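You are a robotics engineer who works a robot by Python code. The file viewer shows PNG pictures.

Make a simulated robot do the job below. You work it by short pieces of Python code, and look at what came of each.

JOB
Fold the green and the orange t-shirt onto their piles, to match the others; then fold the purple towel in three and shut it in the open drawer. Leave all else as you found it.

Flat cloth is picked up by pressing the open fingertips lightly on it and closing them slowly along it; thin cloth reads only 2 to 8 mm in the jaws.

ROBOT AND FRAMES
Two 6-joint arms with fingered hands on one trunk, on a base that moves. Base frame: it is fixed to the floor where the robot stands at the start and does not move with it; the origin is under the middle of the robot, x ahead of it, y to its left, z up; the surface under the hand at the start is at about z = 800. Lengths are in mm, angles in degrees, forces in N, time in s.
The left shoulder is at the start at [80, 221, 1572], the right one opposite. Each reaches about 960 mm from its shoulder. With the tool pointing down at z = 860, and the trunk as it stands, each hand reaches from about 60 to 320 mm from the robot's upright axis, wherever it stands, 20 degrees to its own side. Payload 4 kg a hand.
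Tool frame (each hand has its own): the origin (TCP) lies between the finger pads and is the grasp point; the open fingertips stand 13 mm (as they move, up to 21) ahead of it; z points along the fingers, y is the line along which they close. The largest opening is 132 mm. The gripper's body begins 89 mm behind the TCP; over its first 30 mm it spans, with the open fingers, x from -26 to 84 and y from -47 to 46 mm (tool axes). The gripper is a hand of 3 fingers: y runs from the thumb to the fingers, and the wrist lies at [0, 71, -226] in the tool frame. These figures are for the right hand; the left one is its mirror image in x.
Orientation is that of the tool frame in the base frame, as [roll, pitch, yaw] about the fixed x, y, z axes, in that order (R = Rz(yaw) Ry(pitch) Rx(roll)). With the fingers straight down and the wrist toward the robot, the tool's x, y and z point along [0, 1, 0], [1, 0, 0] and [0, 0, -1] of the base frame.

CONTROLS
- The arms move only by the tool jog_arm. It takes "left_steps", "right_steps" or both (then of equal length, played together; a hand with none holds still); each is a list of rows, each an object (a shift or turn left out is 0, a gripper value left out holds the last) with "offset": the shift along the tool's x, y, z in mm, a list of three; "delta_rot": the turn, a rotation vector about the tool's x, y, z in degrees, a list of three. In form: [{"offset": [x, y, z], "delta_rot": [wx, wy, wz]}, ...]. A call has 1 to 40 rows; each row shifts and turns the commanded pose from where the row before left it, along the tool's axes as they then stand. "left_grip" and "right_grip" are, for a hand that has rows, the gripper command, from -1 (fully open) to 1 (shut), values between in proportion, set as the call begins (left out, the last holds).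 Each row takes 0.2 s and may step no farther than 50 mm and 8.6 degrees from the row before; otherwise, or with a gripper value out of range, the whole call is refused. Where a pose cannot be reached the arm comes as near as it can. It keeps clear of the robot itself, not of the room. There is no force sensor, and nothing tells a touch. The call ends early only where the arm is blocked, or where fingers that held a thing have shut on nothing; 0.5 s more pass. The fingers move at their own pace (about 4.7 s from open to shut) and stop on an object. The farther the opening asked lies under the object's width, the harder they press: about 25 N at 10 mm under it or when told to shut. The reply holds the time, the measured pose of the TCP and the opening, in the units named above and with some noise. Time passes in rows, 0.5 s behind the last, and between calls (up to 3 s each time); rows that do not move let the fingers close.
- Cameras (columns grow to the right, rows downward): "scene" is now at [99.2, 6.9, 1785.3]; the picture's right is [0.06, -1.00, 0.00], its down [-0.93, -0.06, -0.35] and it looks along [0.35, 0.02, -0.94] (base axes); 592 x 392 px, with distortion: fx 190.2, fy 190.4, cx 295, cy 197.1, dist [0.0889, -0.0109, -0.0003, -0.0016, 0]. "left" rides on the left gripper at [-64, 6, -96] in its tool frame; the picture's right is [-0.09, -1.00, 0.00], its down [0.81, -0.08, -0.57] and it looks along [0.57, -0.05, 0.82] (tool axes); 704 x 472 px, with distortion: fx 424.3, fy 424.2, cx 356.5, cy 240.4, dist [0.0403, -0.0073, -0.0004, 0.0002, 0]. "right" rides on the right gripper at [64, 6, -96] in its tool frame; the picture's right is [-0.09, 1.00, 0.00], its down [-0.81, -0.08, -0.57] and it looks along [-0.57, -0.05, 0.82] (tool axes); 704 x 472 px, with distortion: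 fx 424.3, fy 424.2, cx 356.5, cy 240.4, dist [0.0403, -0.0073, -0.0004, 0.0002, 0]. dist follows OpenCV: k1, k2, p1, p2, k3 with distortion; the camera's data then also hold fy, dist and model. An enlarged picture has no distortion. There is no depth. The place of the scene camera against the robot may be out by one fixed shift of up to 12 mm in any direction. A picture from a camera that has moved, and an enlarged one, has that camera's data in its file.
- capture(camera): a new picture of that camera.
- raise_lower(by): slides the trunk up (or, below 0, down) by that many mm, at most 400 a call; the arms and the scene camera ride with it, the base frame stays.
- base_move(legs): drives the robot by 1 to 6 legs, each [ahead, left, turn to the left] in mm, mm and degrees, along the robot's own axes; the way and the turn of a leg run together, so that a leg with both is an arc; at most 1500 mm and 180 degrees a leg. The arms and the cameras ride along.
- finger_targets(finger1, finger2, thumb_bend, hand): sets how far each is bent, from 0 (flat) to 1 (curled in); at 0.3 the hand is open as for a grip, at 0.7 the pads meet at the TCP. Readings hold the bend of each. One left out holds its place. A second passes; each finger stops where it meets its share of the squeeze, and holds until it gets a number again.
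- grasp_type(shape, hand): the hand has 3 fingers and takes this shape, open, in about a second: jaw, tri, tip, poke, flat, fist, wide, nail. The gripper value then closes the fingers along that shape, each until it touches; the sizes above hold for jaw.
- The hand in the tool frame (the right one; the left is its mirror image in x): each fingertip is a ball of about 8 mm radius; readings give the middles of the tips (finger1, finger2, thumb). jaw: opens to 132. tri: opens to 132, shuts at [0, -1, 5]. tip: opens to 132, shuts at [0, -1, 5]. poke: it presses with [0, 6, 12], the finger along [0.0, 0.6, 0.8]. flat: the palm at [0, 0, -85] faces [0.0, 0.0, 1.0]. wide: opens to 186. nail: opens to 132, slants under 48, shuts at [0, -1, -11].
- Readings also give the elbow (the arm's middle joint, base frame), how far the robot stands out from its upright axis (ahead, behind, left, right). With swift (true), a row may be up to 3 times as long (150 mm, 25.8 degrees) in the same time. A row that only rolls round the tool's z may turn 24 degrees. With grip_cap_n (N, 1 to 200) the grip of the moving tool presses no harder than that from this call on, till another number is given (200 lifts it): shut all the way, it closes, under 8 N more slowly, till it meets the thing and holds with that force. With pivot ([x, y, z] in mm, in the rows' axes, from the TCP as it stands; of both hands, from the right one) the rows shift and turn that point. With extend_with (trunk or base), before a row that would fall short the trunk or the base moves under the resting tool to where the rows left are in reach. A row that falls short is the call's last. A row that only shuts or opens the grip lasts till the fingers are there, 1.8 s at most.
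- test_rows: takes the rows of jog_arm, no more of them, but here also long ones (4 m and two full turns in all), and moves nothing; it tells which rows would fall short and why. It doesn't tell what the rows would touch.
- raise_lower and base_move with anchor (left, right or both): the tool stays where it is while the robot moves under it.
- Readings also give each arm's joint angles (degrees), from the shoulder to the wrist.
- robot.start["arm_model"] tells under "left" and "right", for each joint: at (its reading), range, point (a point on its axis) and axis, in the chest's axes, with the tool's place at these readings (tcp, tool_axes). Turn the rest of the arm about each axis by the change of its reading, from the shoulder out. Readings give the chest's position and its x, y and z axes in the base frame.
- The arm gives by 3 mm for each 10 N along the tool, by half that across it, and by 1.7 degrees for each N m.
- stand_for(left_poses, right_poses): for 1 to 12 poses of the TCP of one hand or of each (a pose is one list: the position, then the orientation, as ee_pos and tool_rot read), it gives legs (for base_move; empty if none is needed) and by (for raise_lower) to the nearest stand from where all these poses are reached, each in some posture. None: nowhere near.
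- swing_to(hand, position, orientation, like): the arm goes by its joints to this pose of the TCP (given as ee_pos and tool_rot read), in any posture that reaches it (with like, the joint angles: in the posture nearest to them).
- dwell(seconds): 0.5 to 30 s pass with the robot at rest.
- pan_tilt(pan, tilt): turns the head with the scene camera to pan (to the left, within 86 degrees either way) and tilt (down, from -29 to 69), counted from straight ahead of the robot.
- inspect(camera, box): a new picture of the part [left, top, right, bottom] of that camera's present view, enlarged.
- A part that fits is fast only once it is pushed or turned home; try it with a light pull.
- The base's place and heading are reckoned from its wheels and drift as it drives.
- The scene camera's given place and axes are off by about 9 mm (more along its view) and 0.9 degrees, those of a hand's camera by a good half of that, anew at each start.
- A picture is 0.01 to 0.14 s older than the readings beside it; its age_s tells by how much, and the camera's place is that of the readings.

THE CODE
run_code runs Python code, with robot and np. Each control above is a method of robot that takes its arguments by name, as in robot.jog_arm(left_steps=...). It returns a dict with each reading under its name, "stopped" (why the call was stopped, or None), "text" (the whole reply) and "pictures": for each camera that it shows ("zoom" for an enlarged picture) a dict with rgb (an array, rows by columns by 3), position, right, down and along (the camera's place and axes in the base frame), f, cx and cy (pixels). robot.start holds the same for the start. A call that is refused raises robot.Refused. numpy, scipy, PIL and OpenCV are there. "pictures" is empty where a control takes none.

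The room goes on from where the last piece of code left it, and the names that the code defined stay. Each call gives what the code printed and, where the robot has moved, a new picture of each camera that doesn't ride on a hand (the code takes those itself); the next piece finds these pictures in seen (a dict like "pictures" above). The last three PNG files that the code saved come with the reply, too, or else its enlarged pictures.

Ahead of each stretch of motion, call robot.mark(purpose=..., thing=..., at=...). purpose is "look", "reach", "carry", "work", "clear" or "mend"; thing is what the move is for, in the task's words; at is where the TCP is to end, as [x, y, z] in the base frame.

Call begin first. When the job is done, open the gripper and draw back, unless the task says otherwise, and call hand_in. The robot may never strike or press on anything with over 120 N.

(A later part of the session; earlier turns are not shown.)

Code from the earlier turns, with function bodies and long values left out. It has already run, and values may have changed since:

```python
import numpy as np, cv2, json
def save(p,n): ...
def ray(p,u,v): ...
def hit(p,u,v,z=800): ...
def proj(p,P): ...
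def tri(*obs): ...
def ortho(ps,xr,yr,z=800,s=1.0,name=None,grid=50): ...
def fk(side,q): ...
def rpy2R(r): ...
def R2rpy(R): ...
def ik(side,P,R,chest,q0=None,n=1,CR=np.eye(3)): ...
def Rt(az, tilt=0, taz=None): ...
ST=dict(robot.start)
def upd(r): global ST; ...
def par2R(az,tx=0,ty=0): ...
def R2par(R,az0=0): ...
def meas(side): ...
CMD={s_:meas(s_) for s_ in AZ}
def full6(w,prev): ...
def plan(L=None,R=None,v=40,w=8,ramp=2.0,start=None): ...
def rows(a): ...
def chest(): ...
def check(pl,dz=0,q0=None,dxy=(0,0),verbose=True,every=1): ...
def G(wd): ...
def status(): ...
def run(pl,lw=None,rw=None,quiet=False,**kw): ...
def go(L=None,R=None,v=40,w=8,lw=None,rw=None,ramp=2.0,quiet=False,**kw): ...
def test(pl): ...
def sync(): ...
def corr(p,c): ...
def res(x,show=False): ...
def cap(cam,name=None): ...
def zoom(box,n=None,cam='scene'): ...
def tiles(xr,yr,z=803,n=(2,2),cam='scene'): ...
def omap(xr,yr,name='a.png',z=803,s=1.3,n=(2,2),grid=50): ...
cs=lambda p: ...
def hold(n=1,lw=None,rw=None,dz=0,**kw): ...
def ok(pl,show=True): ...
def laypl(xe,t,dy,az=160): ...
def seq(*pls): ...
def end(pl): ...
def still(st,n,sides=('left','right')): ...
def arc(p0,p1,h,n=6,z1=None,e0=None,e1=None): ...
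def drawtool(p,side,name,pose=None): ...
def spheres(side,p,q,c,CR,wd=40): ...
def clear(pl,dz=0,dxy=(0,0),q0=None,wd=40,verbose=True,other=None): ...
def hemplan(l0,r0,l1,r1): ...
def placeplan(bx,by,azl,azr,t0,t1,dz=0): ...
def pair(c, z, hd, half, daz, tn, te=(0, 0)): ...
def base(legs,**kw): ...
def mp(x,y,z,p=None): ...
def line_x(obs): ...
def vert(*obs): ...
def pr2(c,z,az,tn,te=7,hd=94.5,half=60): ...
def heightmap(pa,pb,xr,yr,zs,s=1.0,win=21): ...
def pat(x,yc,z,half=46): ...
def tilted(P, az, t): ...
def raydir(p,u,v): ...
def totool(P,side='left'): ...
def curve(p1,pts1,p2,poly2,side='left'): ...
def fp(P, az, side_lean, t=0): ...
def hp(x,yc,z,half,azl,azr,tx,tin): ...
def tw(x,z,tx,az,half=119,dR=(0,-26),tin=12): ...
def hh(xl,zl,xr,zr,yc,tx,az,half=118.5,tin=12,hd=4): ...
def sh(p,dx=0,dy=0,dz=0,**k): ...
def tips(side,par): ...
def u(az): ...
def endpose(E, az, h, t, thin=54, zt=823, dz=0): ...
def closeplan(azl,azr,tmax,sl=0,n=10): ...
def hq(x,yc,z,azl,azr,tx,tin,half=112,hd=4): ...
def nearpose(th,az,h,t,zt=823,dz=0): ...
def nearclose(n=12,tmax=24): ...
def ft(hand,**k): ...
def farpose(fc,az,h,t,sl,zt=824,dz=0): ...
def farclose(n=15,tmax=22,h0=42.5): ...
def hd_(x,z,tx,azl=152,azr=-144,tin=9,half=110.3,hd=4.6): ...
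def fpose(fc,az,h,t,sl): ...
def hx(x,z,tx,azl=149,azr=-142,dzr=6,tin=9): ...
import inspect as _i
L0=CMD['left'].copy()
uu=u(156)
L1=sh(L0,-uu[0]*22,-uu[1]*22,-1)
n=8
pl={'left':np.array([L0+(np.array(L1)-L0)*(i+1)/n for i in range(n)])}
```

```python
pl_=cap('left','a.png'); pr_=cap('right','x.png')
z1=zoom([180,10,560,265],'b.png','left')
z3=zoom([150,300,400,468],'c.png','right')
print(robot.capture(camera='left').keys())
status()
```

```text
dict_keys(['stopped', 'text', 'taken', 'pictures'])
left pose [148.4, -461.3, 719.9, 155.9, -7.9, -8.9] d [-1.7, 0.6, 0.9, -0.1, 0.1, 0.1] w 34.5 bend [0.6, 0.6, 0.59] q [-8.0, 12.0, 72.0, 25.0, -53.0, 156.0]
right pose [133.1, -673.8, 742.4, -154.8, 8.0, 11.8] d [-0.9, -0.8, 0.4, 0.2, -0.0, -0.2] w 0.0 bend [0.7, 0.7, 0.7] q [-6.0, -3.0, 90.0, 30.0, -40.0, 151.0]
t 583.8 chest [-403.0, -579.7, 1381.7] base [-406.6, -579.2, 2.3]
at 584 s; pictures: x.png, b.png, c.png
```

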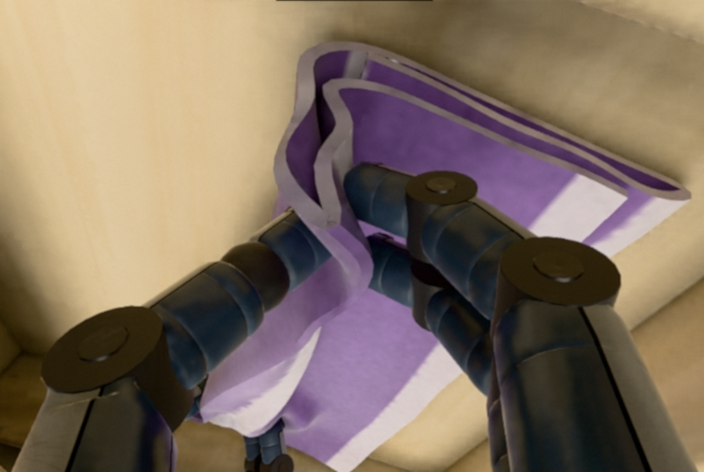

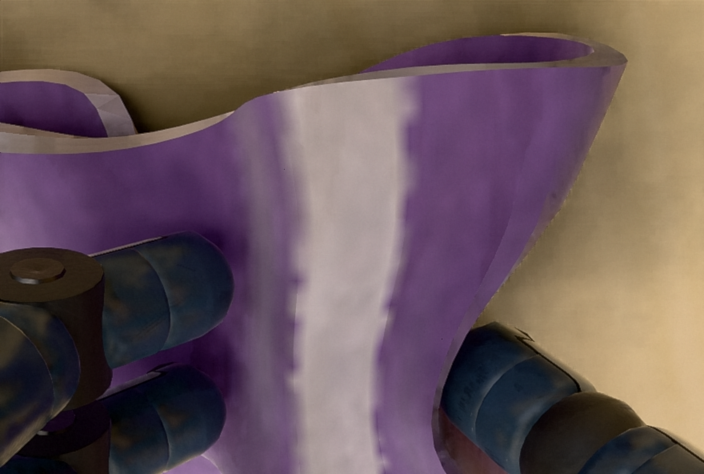

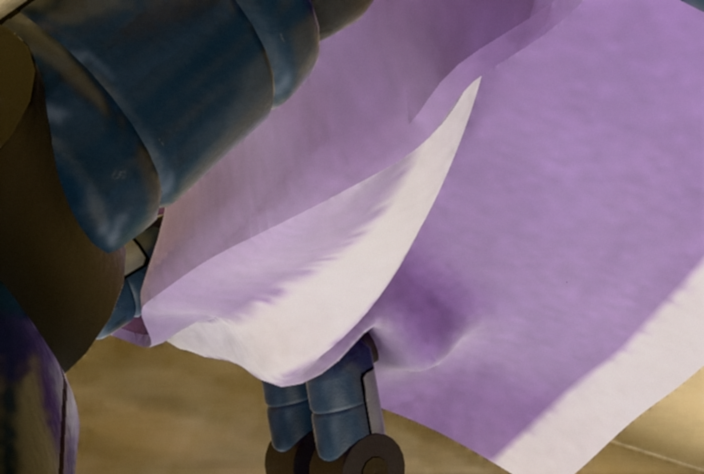

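```python
m=meas('left'); R=par2R(*m[3:]) if par2R.__code__.co_argcount==3 else par2R(m)
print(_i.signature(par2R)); print(R.round(2))
h=34.5/2+8
print('fingers',(m[:3]+R@np.array([0,h,5])).round(1),'thumb',(m[:3]+R@np.array([0,-h,4])).round(1))
for sl in (-12,12):
    print(sl,np.round(fpose([125,-451,718],156,h,-4,sl),1))
for z in (700,710,720,730):
    print(z,hit(pl_,365,200,z).round(0),hit(pl_,365,55,z).round(0),hit(pl_,518,40,z).round(0),hit(pl_,240,58,z).round(0))
cam=np.array(seen['scene']['position']); print(cam)
for z in (710,720,730):
    f=(cam[2]-z)/(cam[2]-700); print(z,(cam[:2]+(np.array([160,-460])-cam[:2])*f).round(0),(cam[:2]+(np.array([178,-470])-cam[:2])*f).round(0))
print({k:v for k,v in ST.items() if 'tip' in k or 'finger' in k})
```

```text
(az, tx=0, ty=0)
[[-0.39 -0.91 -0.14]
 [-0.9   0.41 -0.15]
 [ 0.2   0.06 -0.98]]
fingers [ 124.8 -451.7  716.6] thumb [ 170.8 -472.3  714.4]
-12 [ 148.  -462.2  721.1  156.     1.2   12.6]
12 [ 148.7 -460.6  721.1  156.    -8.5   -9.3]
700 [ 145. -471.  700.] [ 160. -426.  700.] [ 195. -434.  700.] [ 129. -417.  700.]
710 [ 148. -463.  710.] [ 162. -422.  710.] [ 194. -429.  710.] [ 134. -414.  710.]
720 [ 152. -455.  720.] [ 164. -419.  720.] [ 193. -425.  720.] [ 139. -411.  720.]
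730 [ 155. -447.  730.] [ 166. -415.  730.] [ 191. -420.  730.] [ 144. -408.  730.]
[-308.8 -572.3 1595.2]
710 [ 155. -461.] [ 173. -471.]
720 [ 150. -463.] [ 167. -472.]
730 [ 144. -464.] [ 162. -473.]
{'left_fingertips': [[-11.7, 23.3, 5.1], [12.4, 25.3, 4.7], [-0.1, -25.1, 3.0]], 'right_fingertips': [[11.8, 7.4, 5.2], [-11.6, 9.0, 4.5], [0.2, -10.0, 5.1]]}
at 584 s; pictures: none, as the robot has not moved
```

```python
rowsL=[];rowsR=[]
R0=CMD['right'].copy()
keys=[(124.5,-451.7,712,25.5,-4),(122,-451.8,708,27,-2),(117,-452,707,29.5,0),(111,-452.4,707,32.3,1),(104,-452.9,707,35,1),(97,-453.4,707,38,1),(91,-453.9,707,40.5,1),(86,-454.3,707,42,1),(84,-454.5,707,43,1)]
for i,(x,y,z,h,t) in enumerate(keys):
    rowsL.append(fpose([x,y,z],156,h,t,12))
    f=(i+1)/len(keys); rowsR.append(sh(R0,-16*f,3*f,0))
pl={'left':np.array(rowsL,float),'right':np.array(rowsR,float)}
print(pl['left'].round(1)); ok(pl)
robot.mark(purpose="mend",thing="purple towel: draw its left part flat, clear of the table edge",at=[float(v) for v in pl['left'][-1][:3]])
run(pl,lw=70)
p=omap((-100,320),(-830,-310),'c.png',z=700,s=1.7)
pl_=cap('left','a.png'); pr_=cap('right','b.png')
```

```text
[[ 148.4 -461.4  715.1  156.    -8.5   -9.3]
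 [ 147.2 -462.   712.   156.    -6.7  -10.1]
 [ 144.4 -463.   711.9  156.    -4.9  -11. ]
 [ 140.9 -464.5  712.4  156.    -4.   -11.4]
 [ 136.3 -466.1  712.5  156.    -4.   -11.4]
 [ 132.1 -467.8  712.5  156.    -4.   -11.4]
 [ 128.4 -469.3  712.6  156.    -4.   -11.4]
 [ 124.7 -470.3  712.6  156.    -4.   -11.4]
 [ 123.7 -470.9  712.6  156.    -4.   -11.4]]
left pose [124.0, -470.5, 717.2, 156.0, -3.4, -10.8] d [0.3, 0.4, 4.6, 0.0, 0.5, 0.5] w 70.2 bend [0.48, 0.49, 0.49] q [-8.0, 5.0, 79.0, 27.0, -49.0, 155.0]
right pose [118.5, -671.5, 742.5, -154.8, 8.0, 11.8] d [0.5, -1.5, 0.5, 0.2, -0.0, -0.2] w 0.0 bend [0.7, 0.7, 0.7] q [-6.0, -5.0, 92.0, 29.0, -40.0, 152.0]
t 585.9 chest [-403.3, -579.7, 1381.7] base [-406.6, -579.2, 2.3]
at 586 s; pictures: scene, c.png, a.png, b.png
```

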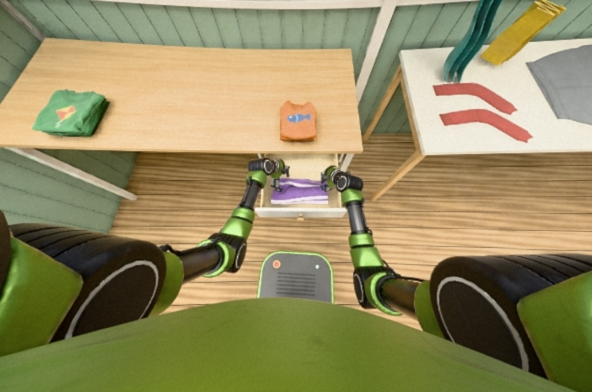

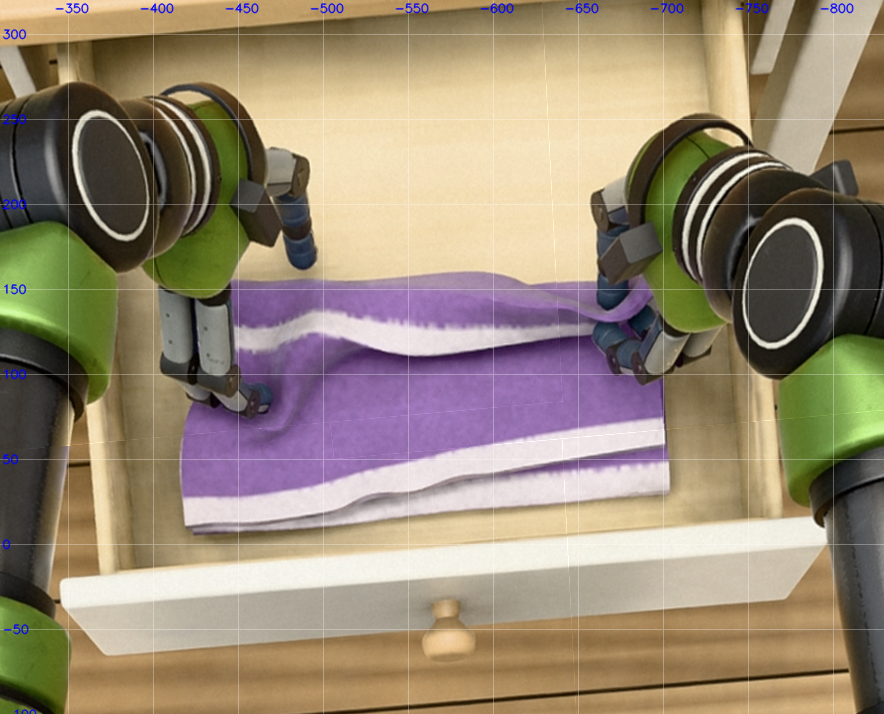

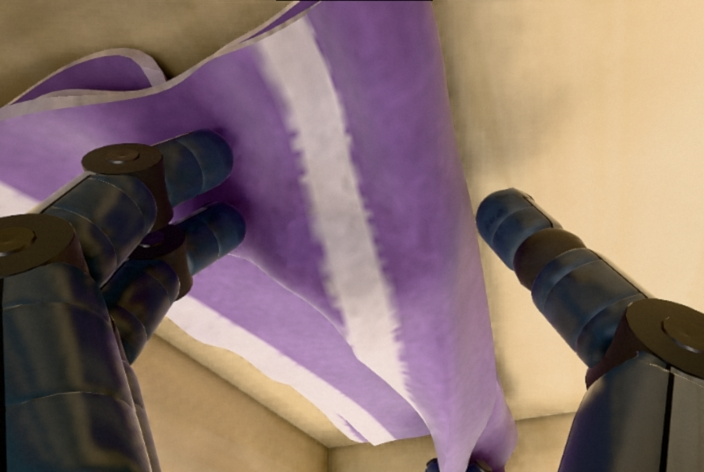

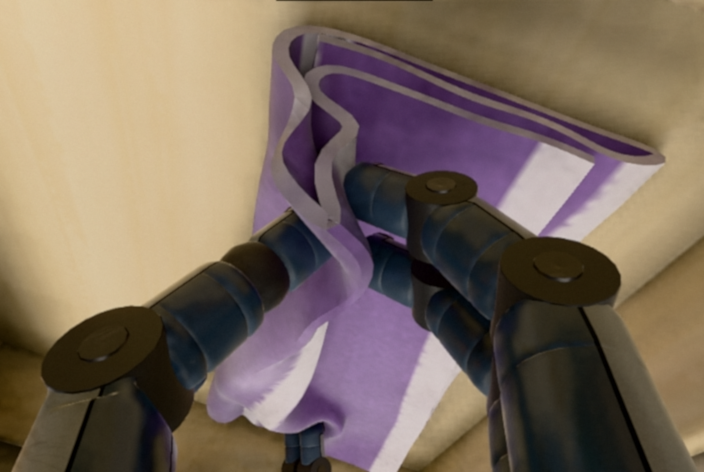

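```python
m=meas('left'); R=par2R(*m[3:])
print([ (m[:3]+R@np.array(t)).round(1) for t in ST['left_fingertips']])
for z in (695,705,715,725):
    f=(cam[2]-z)/(cam[2]-700)
    print(z,'L stripe',hit(pl_,325,170,z).round(0),hit(pl_,350,260,z).round(0),'apex',hit(pl_,468,200,z).round(0),hit(pl_,485,290,z).round(0),'| scene stripe',(cam[:2]+(np.array([121,-462])-cam[:2])*f).round(0),'apex',(cam[:2]+(np.array([155,-470])-cam[:2])*f).round(0))
z3=zoom([170,330,380,470],'b.png','right')
z1=zoom([20,0,420,200],'a.png','left')
z2=omap((40,200),(-560,-380),'c.png',z=715,s=4.5)
```

```text
[array([  87.9, -442.6,  708.8]), array([  80.8, -465.3,  714. ]), array([ 164.6, -488.6,  714.2])]
695 L stripe [ 113. -467.  695.] [ 106. -511.  695.] apex [ 154. -495.  695.] [ 154. -549.  695.] | scene stripe [ 123. -461.] apex [ 158. -469.]
705 L stripe [ 117. -460.  705.] [ 110. -500.  705.] apex [ 154. -485.  705.] [ 153. -534.  705.] | scene stripe [ 119. -463.] apex [ 152. -471.]
715 L stripe [ 120. -453.  715.] [ 114. -489.  715.] apex [ 153. -476.  715.] [ 153. -520.  715.] | scene stripe [ 114. -464.] apex [ 147. -472.]
725 L stripe [ 123. -446.  725.] [ 118. -478.  725.] apex [ 153. -466.  725.] [ 153. -505.  725.] | scene stripe [ 109. -465.] apex [ 142. -473.]
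at 586 s; pictures: b.png, a.png, c.png
```

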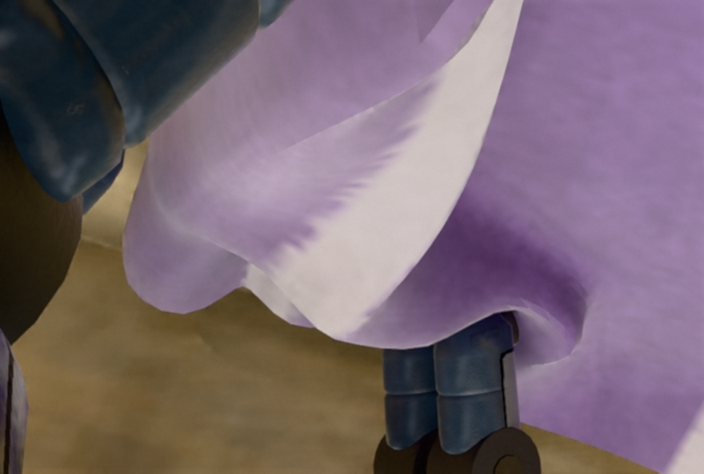

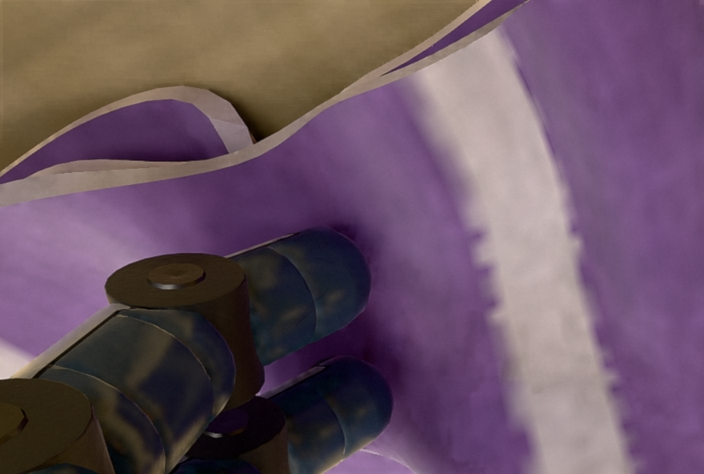

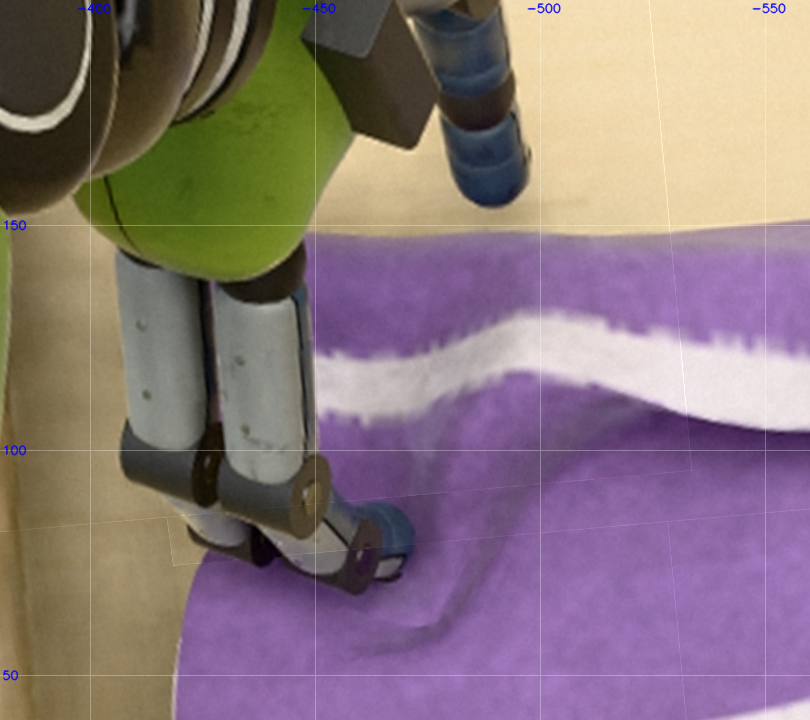

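```python
print(hit(pl_,262,38,712).round(0),hit(pl_,318,3,712).round(0))
R0=CMD['right'].copy()
keys=[(79,-454.8,709.5,43,1),(72,-455.2,709.5,43,1),(66,-455.5,709.5,43,1),(64,-455.6,711,43,0)]
rowsL=[fpose([x,y,z],156,h,t,12) for x,y,z,h,t in keys]
rowsR=[sh(R0,-8*(i+1)/4,1*(i+1)/4,0) for i in range(4)]
p1={'left':np.array(rowsL,float),'right':np.array(rowsR,float)}
keys=[(66,-455.8,719,41,-4),(72,-456.3,725,38.5,-8),(82,-457,727,35.5,-12),(92,-458,727,32.5,-16),(100,-459,725.5,30,-18),(103,-459.5,724,29,-18)]
p2={'left':np.array([fpose([x,y,z],156,h,t,12) for x,y,z,h,t in keys],float)}
print(p2['left'].round(1))
robot.mark(purpose="mend",thing="purple towel: take only its fold with the left hand",at=[float(v) for v in p2['left'][-1][:3]])
run(p1,quiet=True)
ok(p2)
run(p2,lw=42)
pl_=cap('left','a.png'); pr_=cap('right','b.png')
z2=omap((20,180),(-560,-380),'c.png',z=712,s=4.5)
```

```text
[ 119. -420.  712.] [ 133. -417.  712.]
[[ 104.  -471.9  721.   156.    -8.5   -9.3]
 [ 107.7 -471.7  724.5  156.   -12.2   -7.7]
 [ 114.8 -471.3  724.5  156.   -15.8   -6.1]
 [ 121.8 -471.2  722.8  156.   -19.5   -4.5]
 [ 127.5 -471.2  720.9  156.   -21.3   -3.6]
 [ 129.6 -471.3  719.8  156.   -21.3   -3.6]]
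left pose [134.7, -470.4, 718.4, 155.9, -17.1, -4.9] d [5.1, 0.9, -1.4, -0.1, 4.2, -1.2] w 21.8 bend [0.65, 0.65, 0.64] q [-10.0, 16.0, 66.0, 19.0, -60.0, 162.0]
right pose [112.3, -670.7, 742.3, -154.8, 8.0, 11.8] d [2.3, -1.7, 0.3, 0.2, -0.0, -0.2] w 0.0 bend [0.7, 0.7, 0.7] q [-7.0, -6.0, 93.0, 28.0, -40.0, 152.0]
t 588.6 chest [-403.0, -579.7, 1381.7] base [-406.6, -579.2, 2.3]
at 589 s; pictures: scene, a.png, b.png, c.png
```

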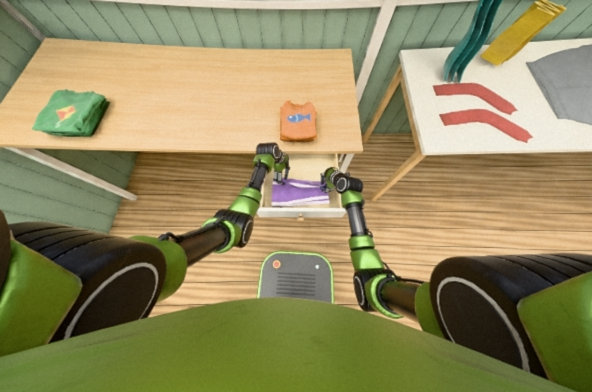

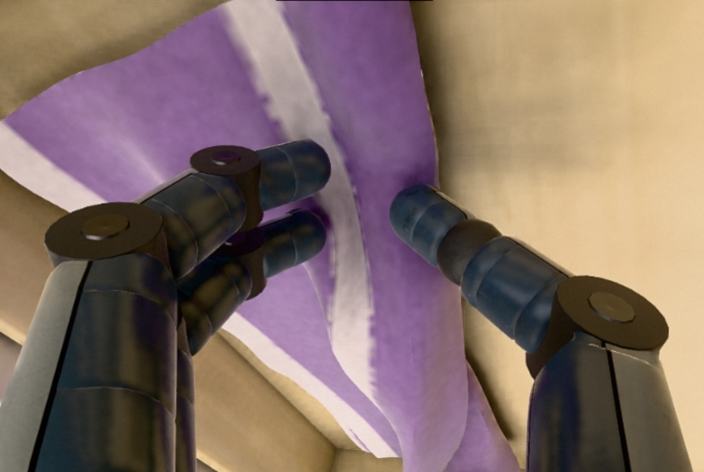

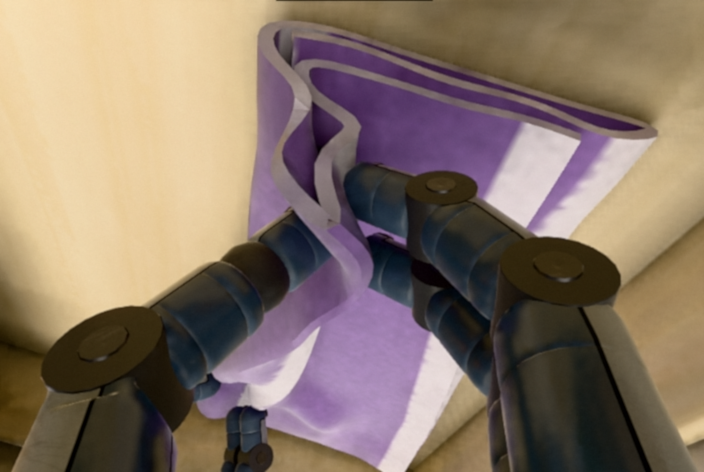

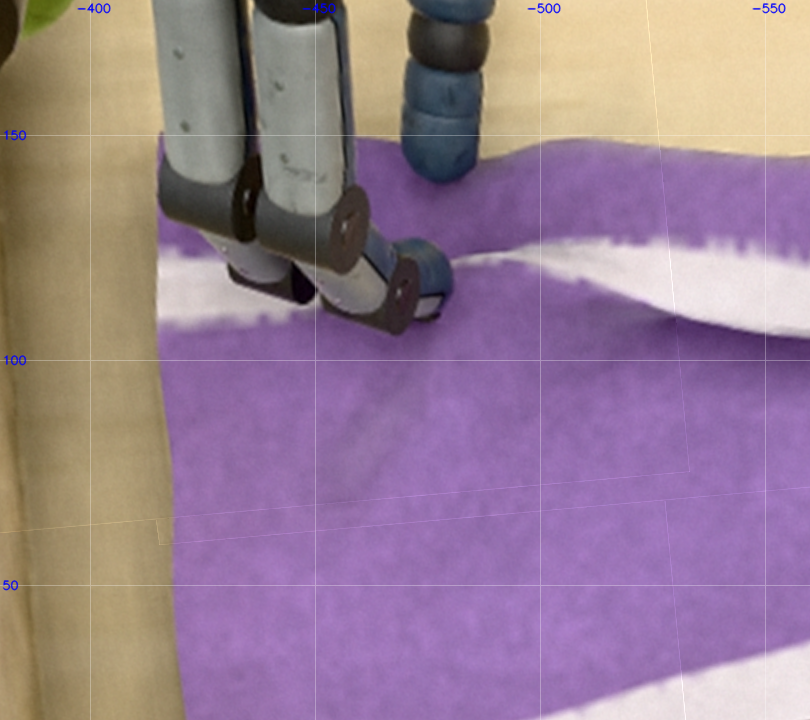

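```python
print([ (w,G(w)) for w in (0,20,36,42,44,70,132)])
print(ST.get('text','')[:2500])
print(ST.get('stopped'))
z2=omap((60,360),(-620,-300),'c.png',z=800,s=2.5)
```

```text
[(0, 1.0), (20, 0.696969696969697), (36, 0.4545454545454546), (42, 0.36363636363636365), (44, 0.33333333333333337), (70, -0.06060606060606055), (132, -1.0)]
clock: 0.0
left_ee_pos: [414.2, 571.4, 922.9]
left_tool_rot: [-179.9, 0.1, 90.0]
left_width: 132.0
left_shape: jaw
left_bend: [0.3, 0.3, 0.3]
left_fingertips: [[-11.7, 73.6, 5.8], [12.1, 74.9, 4.9], [-0.6, -74.8, 4.2]]
left_joint angles: [41.0, 27.1, 0.0, 51.6, -26.4, -108.9, -42.8]
left_elbow: [234.0, 355.0, 1255.0]
right_ee_pos: [560.4, 92.0, 1023.6]
right_tool_rot: [-179.9, 0.1, 90.0]
right_width: 132.0
right_shape: jaw
right_bend: [0.3, 0.3, 0.3]
right_fingertips: [[11.9, 73.9, 5.1], [-12.3, 74.4, 4.4], [0.0, -75.3, 4.5]]
right_joint angles: [-29.6, 46.3, 0.0, 35.0, 20.6, -115.8, 32.8]
right_elbow: [339.0, -74.0, 1341.0]
trunk travel left (down, up): [-825.0, 15.0]
robot x, y, heading: [0.2, -0.9, -0.1]
stands out: [700.0, 290.0, 630.0, 320.0]
chest position: [4.6, 2.8, 1571.9]
chest axes: [[1.0, 0.0, -0.0029], [0.0, 1.0, -0.0018], [0.0029, 0.0018, 1.0]]
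head pan, tilt: [3.4, 69.2]
None
at 589 s; pictures: c.png
```

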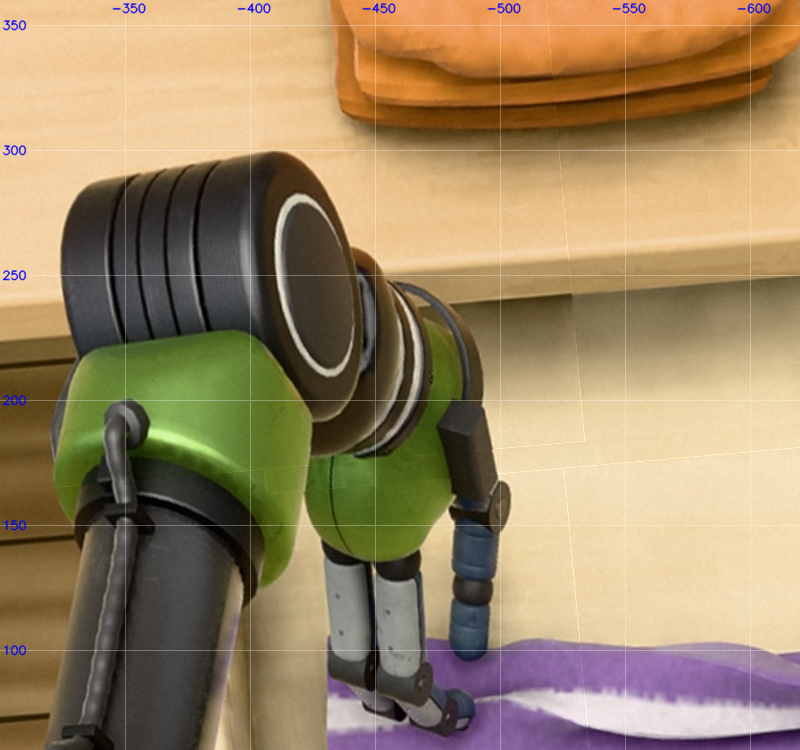

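```python
L0=CMD['left'].copy()
pl={'left':np.array([sh(L0,0,0,3),sh(L0,0,0,6),sh(L0,0,0,7),sh(L0,0,0,7)],float)}
rw_=rows('left',pl['left']) if False else None
r=run(pl,lw=48)
print(type(r)); 
try: print(r['text'][:1500])
except Exception as e: print(e)
pl_=cap('left','a.png')
z2=omap((20,180),(-560,-380),'c.png',z=712,s=4.5)
```

```text
left pose [134.2, -470.6, 722.0, 155.9, -17.1, -4.9] d [4.6, 0.7, -4.8, -0.1, 4.2, -1.2] w 48.0 bend [0.56, 0.56, 0.55] q [-10.0, 16.0, 67.0, 19.0, -61.0, 162.0]
right pose [112.5, -670.8, 742.3, -154.8, 8.0, 11.8] d [2.5, -1.8, 0.3, 0.2, -0.0, -0.2] w 0.0 bend [0.7, 0.7, 0.7] q [-7.0, -6.0, 93.0, 28.0, -40.0, 152.0]
t 589.5 chest [-402.9, -579.8, 1381.7] base [-406.5, -579.2, 2.3]
<class 'dict'>
clock: 589.5
left_ee_pos: [134.2, -470.6, 722.0]
left_tool_rot: [166.2, -11.3, -112.7]
left_width: 48.0
left_shape: jaw
left_bend: [0.56, 0.56, 0.55]
left_fingertips: [[-11.7, 32.2, 5.6], [12.1, 32.3, 5.3], [-0.3, -33.1, 3.7]]
left_joint angles: [-10.2, 16.0, 0.0, 67.4, 18.8, -61.1, 162.1]
left_elbow: [-196.0, -375.0, 1032.0]
right_ee_pos: [112.5, -670.8, 742.3]
right_tool_rot: [-167.7, 7.2, -64.0]
right_width: 0.0
right_shape: jaw
right_bend: [0.7, 0.7, 0.7]
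right_fingertips: [[11.8, 7.4, 5.2], [-11.6, 9.0, 4.5], [0.2, -10.0, 5.1]]
right_joint angles: [-6.7, -6.0, 0.0, 92.6, 28.5, -39.8, 152.2]
right_elbow: [-319.0, -797.0, 1005.0]
left joints allow a turn about the tool's z of: [80.0, 0.0]
trunk travel left (down, up): [-634.0, 206.0]
robot x, y, heading: [-406.5, -579.2, 2.3]
stands out: [630.0, 290.0, 300.0, 300.0]
chest position: [-402.9, -579.8, 1381.7]
chest axes: [[0.9992, 0.0387, -0.0021], [-0.0387, 0.9992, 0.0001], [0.0021, 0.0, 1.0]]
head pan, tilt: [3.4, 69.2]
at 590 s; pictures: scene, a.png, c.png
```

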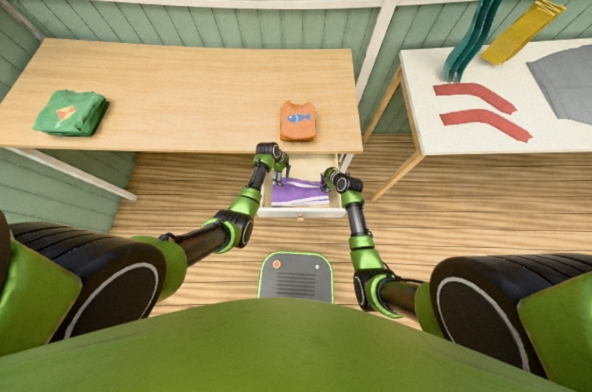

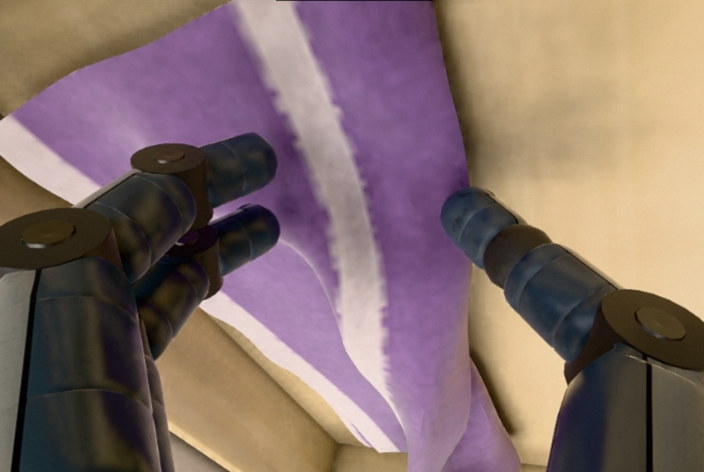

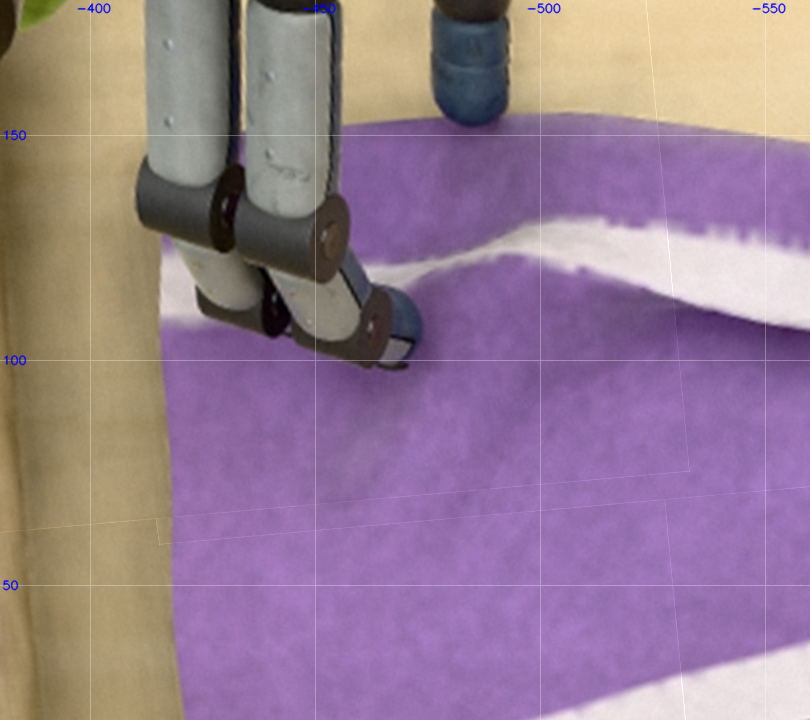

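```python
sync()
keys=[(106,-457.5,727,31,-14),(112,-456.5,728,29,-14),(119,-455.5,727,28,-14),(123,-455,723,28,-14),(124,-455,717,28,-14),(124,-455,712,28,-14),(124,-455,709.5,28,-14)]
p2={'left':np.array([fpose([x,y,z],156,h,t,10) for x,y,z,h,t in keys],float)}
print(p2['left'].round(1)); ok(p2)
r=run(p2,lw=40); print(r['stopped'])
m=meas('left'); R=par2R(*m[3:])
print([ (m[:3]+R@np.array(t)).round(1) for t in ST['left_fingertips']])
pl_=cap('left','a.png'); pr_=cap('right','b.png')
z2=omap((40,200),(-560,-380),'c.png',z=708,s=4.5)
```

```text
[[ 134.7 -470.   724.3  156.   -16.9   -3.4]
 [ 138.9 -468.2  725.8  156.   -16.9   -3.4]
 [ 145.  -466.8  725.   156.   -16.9   -3.4]
 [ 149.  -466.3  721.   156.   -16.9   -3.4]
 [ 150.  -466.3  715.   156.   -16.9   -3.4]
 [ 150.  -466.3  710.   156.   -16.9   -3.4]
 [ 150.  -466.3  707.5  156.   -16.9   -3.4]]
left pose [149.8, -467.4, 706.0, 155.9, -17.0, -4.9] d [-0.2, -1.1, -1.5, -0.1, -0.1, -1.5] w 39.5 bend [0.58, 0.58, 0.58] q [-10.0, 20.0, 59.0, 20.0, -57.0, 160.0]
right pose [112.3, -670.8, 742.3, -154.8, 8.0, 11.8] d [-0.2, 0.0, 0.0, 0.0, 0.0, 0.0] w 0.0 bend [0.7, 0.7, 0.7] q [-7.0, -6.0, 93.0, 28.0, -40.0, 152.0]
t 591.3 chest [-403.1, -579.8, 1381.7] base [-406.6, -579.2, 2.3]
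None
[array([ 128.6, -445.4,  705.6]), array([ 119.3, -466.8,  709.8]), array([ 173.2, -479.2,  695.7])]
at 591 s; pictures: scene, a.png, b.png, c.png
```

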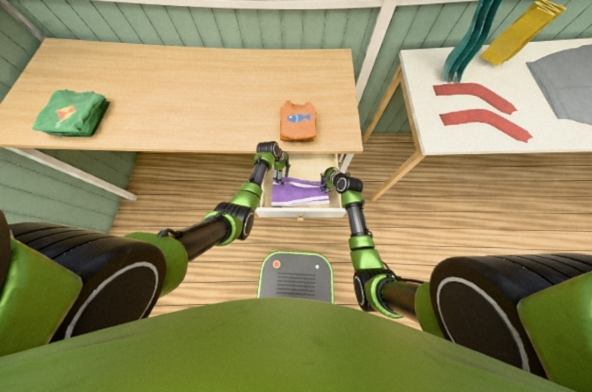

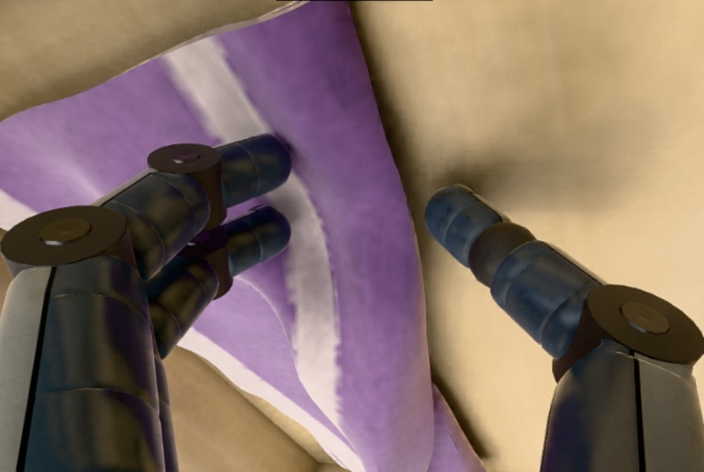

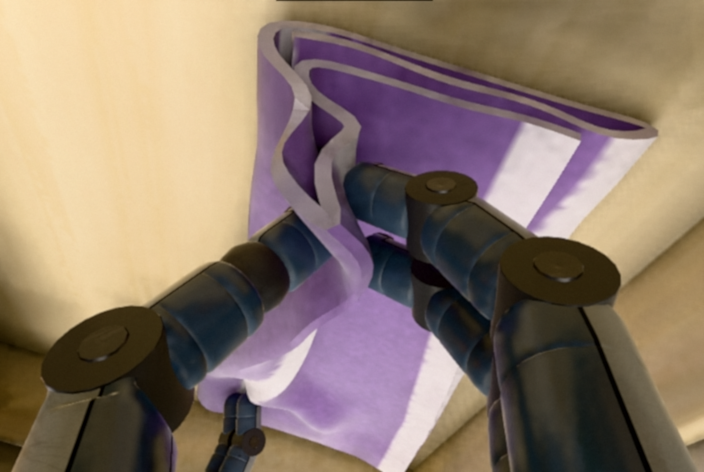

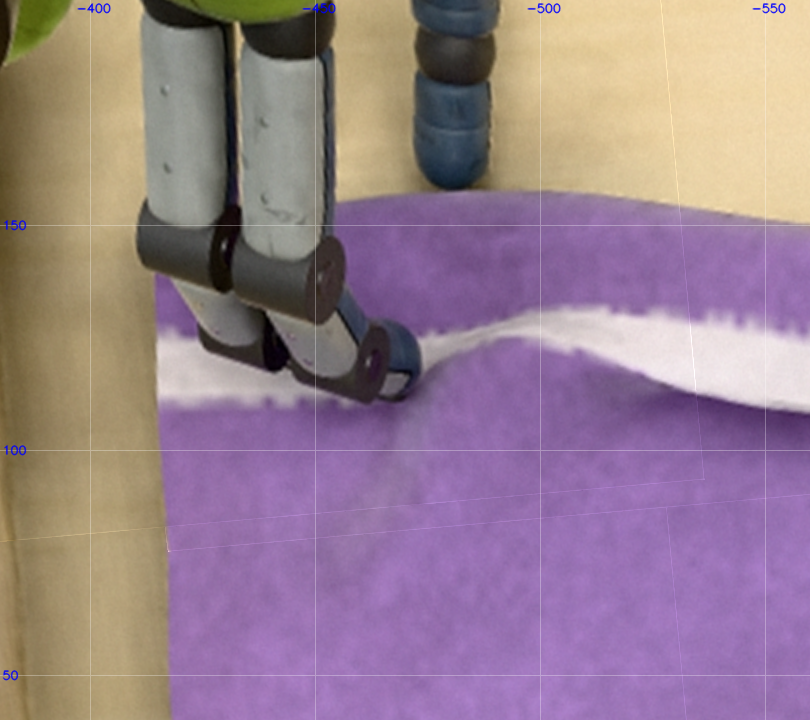

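```python
sync()
def mk(**k):
    return {s:np.vstack([CMD[s],np.array(v,float)]) for s,v in k.items()}
keys=[(124.3,-456.2,707.7,27,-14.5),(125,-456.5,707.7,24.2,-15.5),(125.8,-456.8,707.7,21.4,-16.5),(126.6,-457.1,707.7,18.6,-17.5),(127.4,-457.4,707.7,15.8,-18.5),(128.2,-457.7,707.7,13,-19.5),(129,-458,707.9,10.2,-20),(129.3,-458.1,708.3,8.5,-20),(129.3,-458.1,708.6,8.5,-20),(129.3,-458.1,708.6,8.5,-20)]
p2=mk(left=[fpose([x,y,z],156,h,t,11) for x,y,z,h,t in keys])
print(p2['left'].round(1)); ok(p2)
r=run(p2,lw=0); print(r['stopped'])
pl_=cap('left','a.png'); pr_=cap('right','b.png')
z2=omap((40,200),(-560,-380),'c.png',z=708,s=4.5)
```

```text
[[ 149.8 -467.4  706.   155.9  -17.    -4.9]
 [ 149.4 -467.1  705.7  156.   -17.7   -4.2]
 [ 147.6 -466.2  706.   156.   -18.6   -3.7]
 [ 146.  -465.4  706.4  156.   -19.5   -3.3]
 [ 144.3 -464.6  706.8  156.   -20.5   -2.9]
 [ 142.7 -463.7  707.4  156.   -21.4   -2.5]
 [ 141.1 -462.9  708.   156.   -22.3   -2.1]
 [ 139.6 -462.   709.   156.   -22.7   -1.9]
 [ 138.4 -461.4  710.   156.   -22.7   -1.9]
 [ 138.4 -461.4  710.3  156.   -22.7   -1.9]
 [ 138.4 -461.4  710.3  156.   -22.7   -1.9]]
left pose [138.5, -461.6, 709.9, 156.3, -22.8, -2.0] d [0.1, -0.2, -0.4, 0.3, -0.1, -0.1] w 0.0 bend [0.71, 0.71, 0.69] q [-10.0, 22.0, 57.0, 17.0, -62.0, 162.0]
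right pose [112.4, -670.7, 742.3, -154.8, 8.0, 11.8] d [0.1, 0.1, 0.0, 0.0, 0.0, 0.0] w 0.0 bend [0.7, 0.7, 0.7] q [-7.0, -6.0, 93.0, 28.0, -40.0, 152.0]
t 593.9 chest [-402.8, -579.8, 1381.7] base [-406.6, -579.2, 2.3]
None
at 594 s; pictures: scene, a.png, b.png, c.png
```

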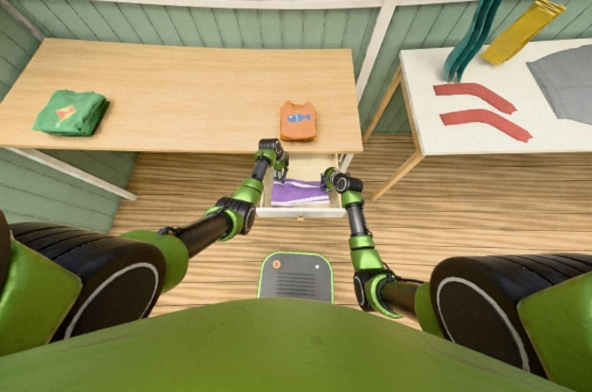

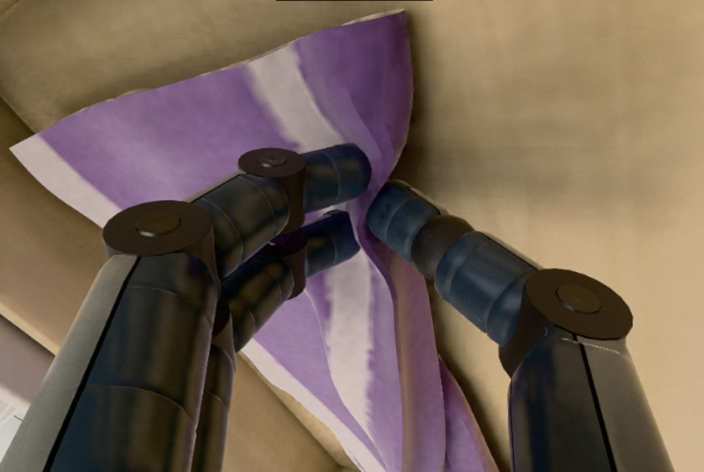

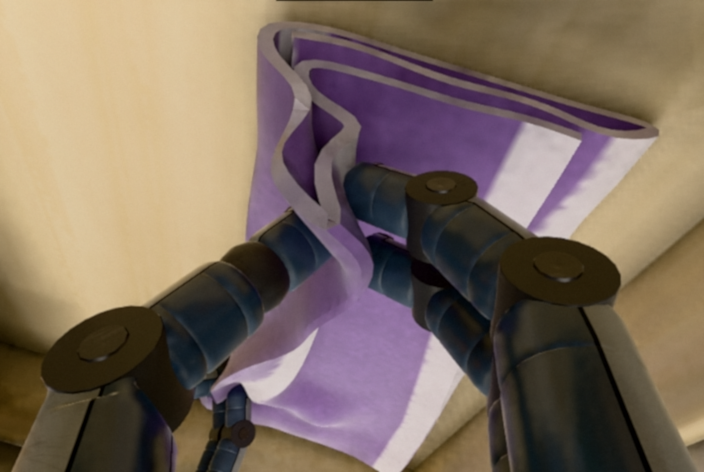

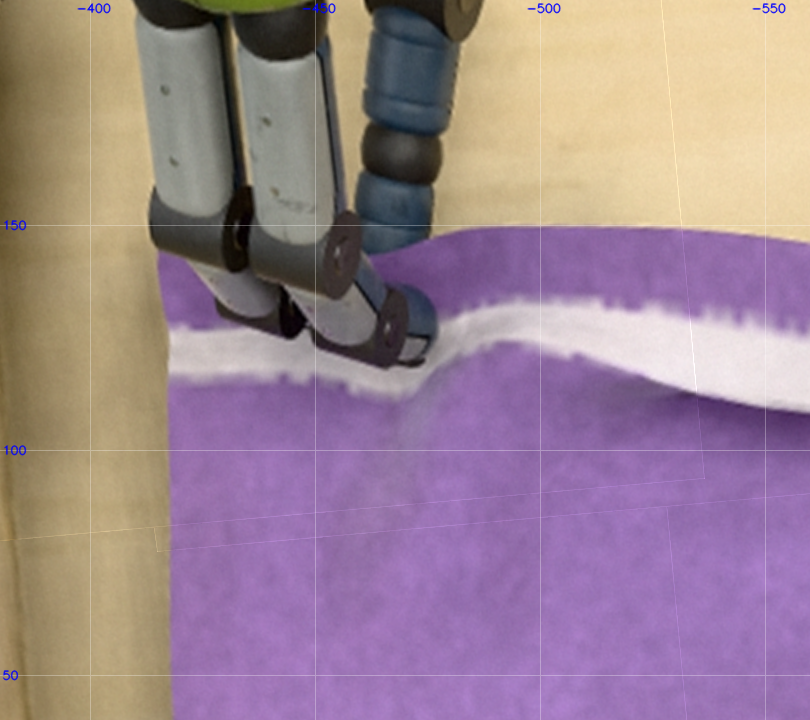

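```python
pl=plan([[134,-461,730,156,-17,-4],[124,-459,765,155,-9,-7],[114,-458,800,154,-3,-9]],[[112.5,-671,748,-154.8,8,11.8],[115,-671.5,770,-154,6,11],[119,-672,800,-153,4,10]],v=16,w=4)
ok(pl)
robot.mark(purpose="mend",thing="purple towel: lift it by its fold so the inner flap falls open",at=[114,-458,800])
r=run(pl); print(r['stopped'])
p=omap((-100,320),(-830,-310),'c.png',z=700,s=1.7)
pl_=cap('left','a.png'); pr_=cap('right','b.png')
```

```text
left pose [113.7, -458.2, 799.6, 153.9, -3.2, -8.9] d [-0.3, -0.2, -0.4, -0.1, -0.2, 0.1] w 0.0 bend [0.72, 0.71, 0.69] q [-8.0, 2.0, 96.0, 23.0, -63.0, 159.0]
right pose [119.2, -672.3, 800.4, -153.4, 4.3, 10.3] d [0.2, -0.3, 0.4, -0.4, 0.3, 0.3] w 0.0 bend [0.7, 0.69, 0.7] q [-6.0, -4.0, 101.0, 23.0, -54.0, 159.0]
t 596.3 chest [-403.2, -579.7, 1381.7] base [-406.6, -579.2, 2.3]
None
at 596 s; pictures: scene, c.png, a.png, b.png
```

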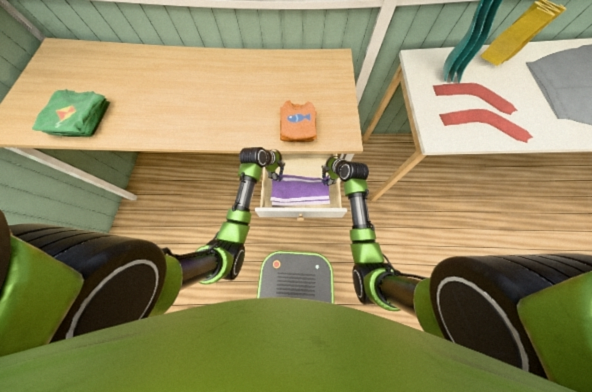

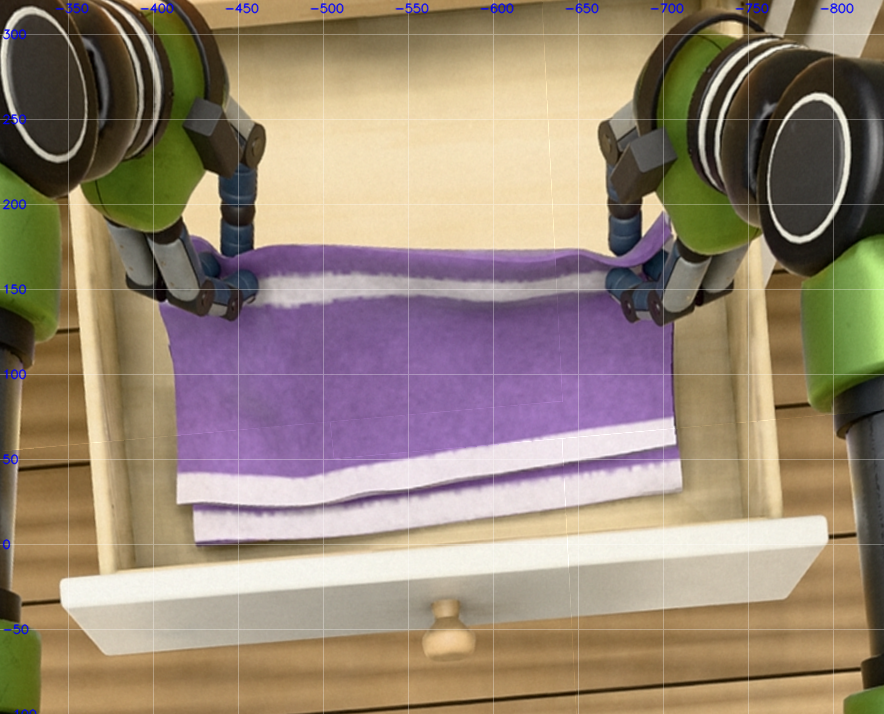

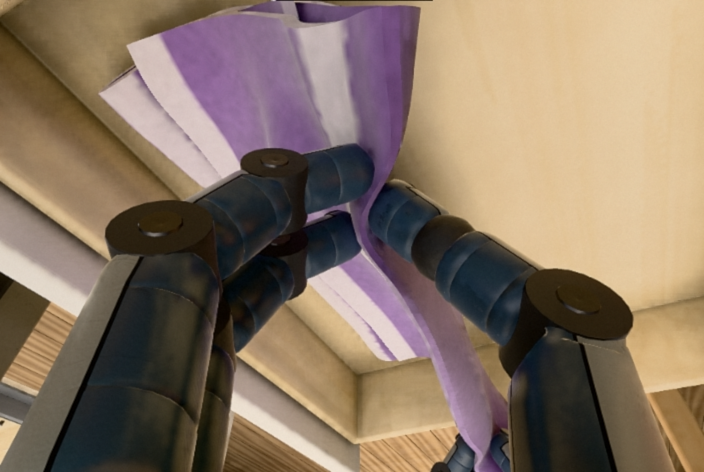

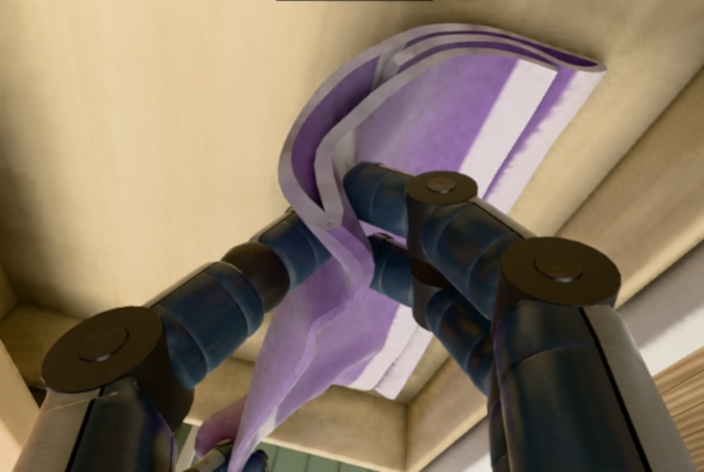

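```python
pl=plan([[104,-457,880,152,3,-9],[92,-456,965,150,8,-9]],[[114,-672,880,-150,5,10],[106,-671.5,965,-148,8,9]],v=24,w=4)
ok(pl); clear(pl,verbose=True,wd=0)
robot.mark(purpose="mend",thing="purple towel: lift it by its fold so the inner flap falls open",at=[92,-456,965])
r=run(pl); print(r['stopped'])
p=omap((-100,420),(-830,-310),'c.png',z=700,s=1.5)
pl_=cap('left','a.png'); pr_=cap('right','b.png')
```

```text
clearance 143 at row 0 of 9 parts [6, 6] ikerr 0.0 at 0
left pose [91.8, -456.4, 964.5, 150.2, 7.8, -8.7] d [-0.2, -0.4, -0.5, 0.2, -0.2, 0.3] w 0.0 bend [0.72, 0.71, 0.69] q [-8.0, -1.0, 126.0, 22.0, -78.0, 162.0]
right pose [105.9, -672.2, 965.4, -148.1, 7.8, 9.4] d [-0.1, -0.7, 0.4, -0.1, -0.2, 0.4] w 0.0 bend [0.7, 0.7, 0.7] q [-7.0, -1.0, 126.0, 21.0, -77.0, 163.0]
t 598.7 chest [-403.3, -579.6, 1381.7] base [-406.6, -579.2, 2.3]
None
at 600 s; pictures: scene, c.png, a.png, b.png
```

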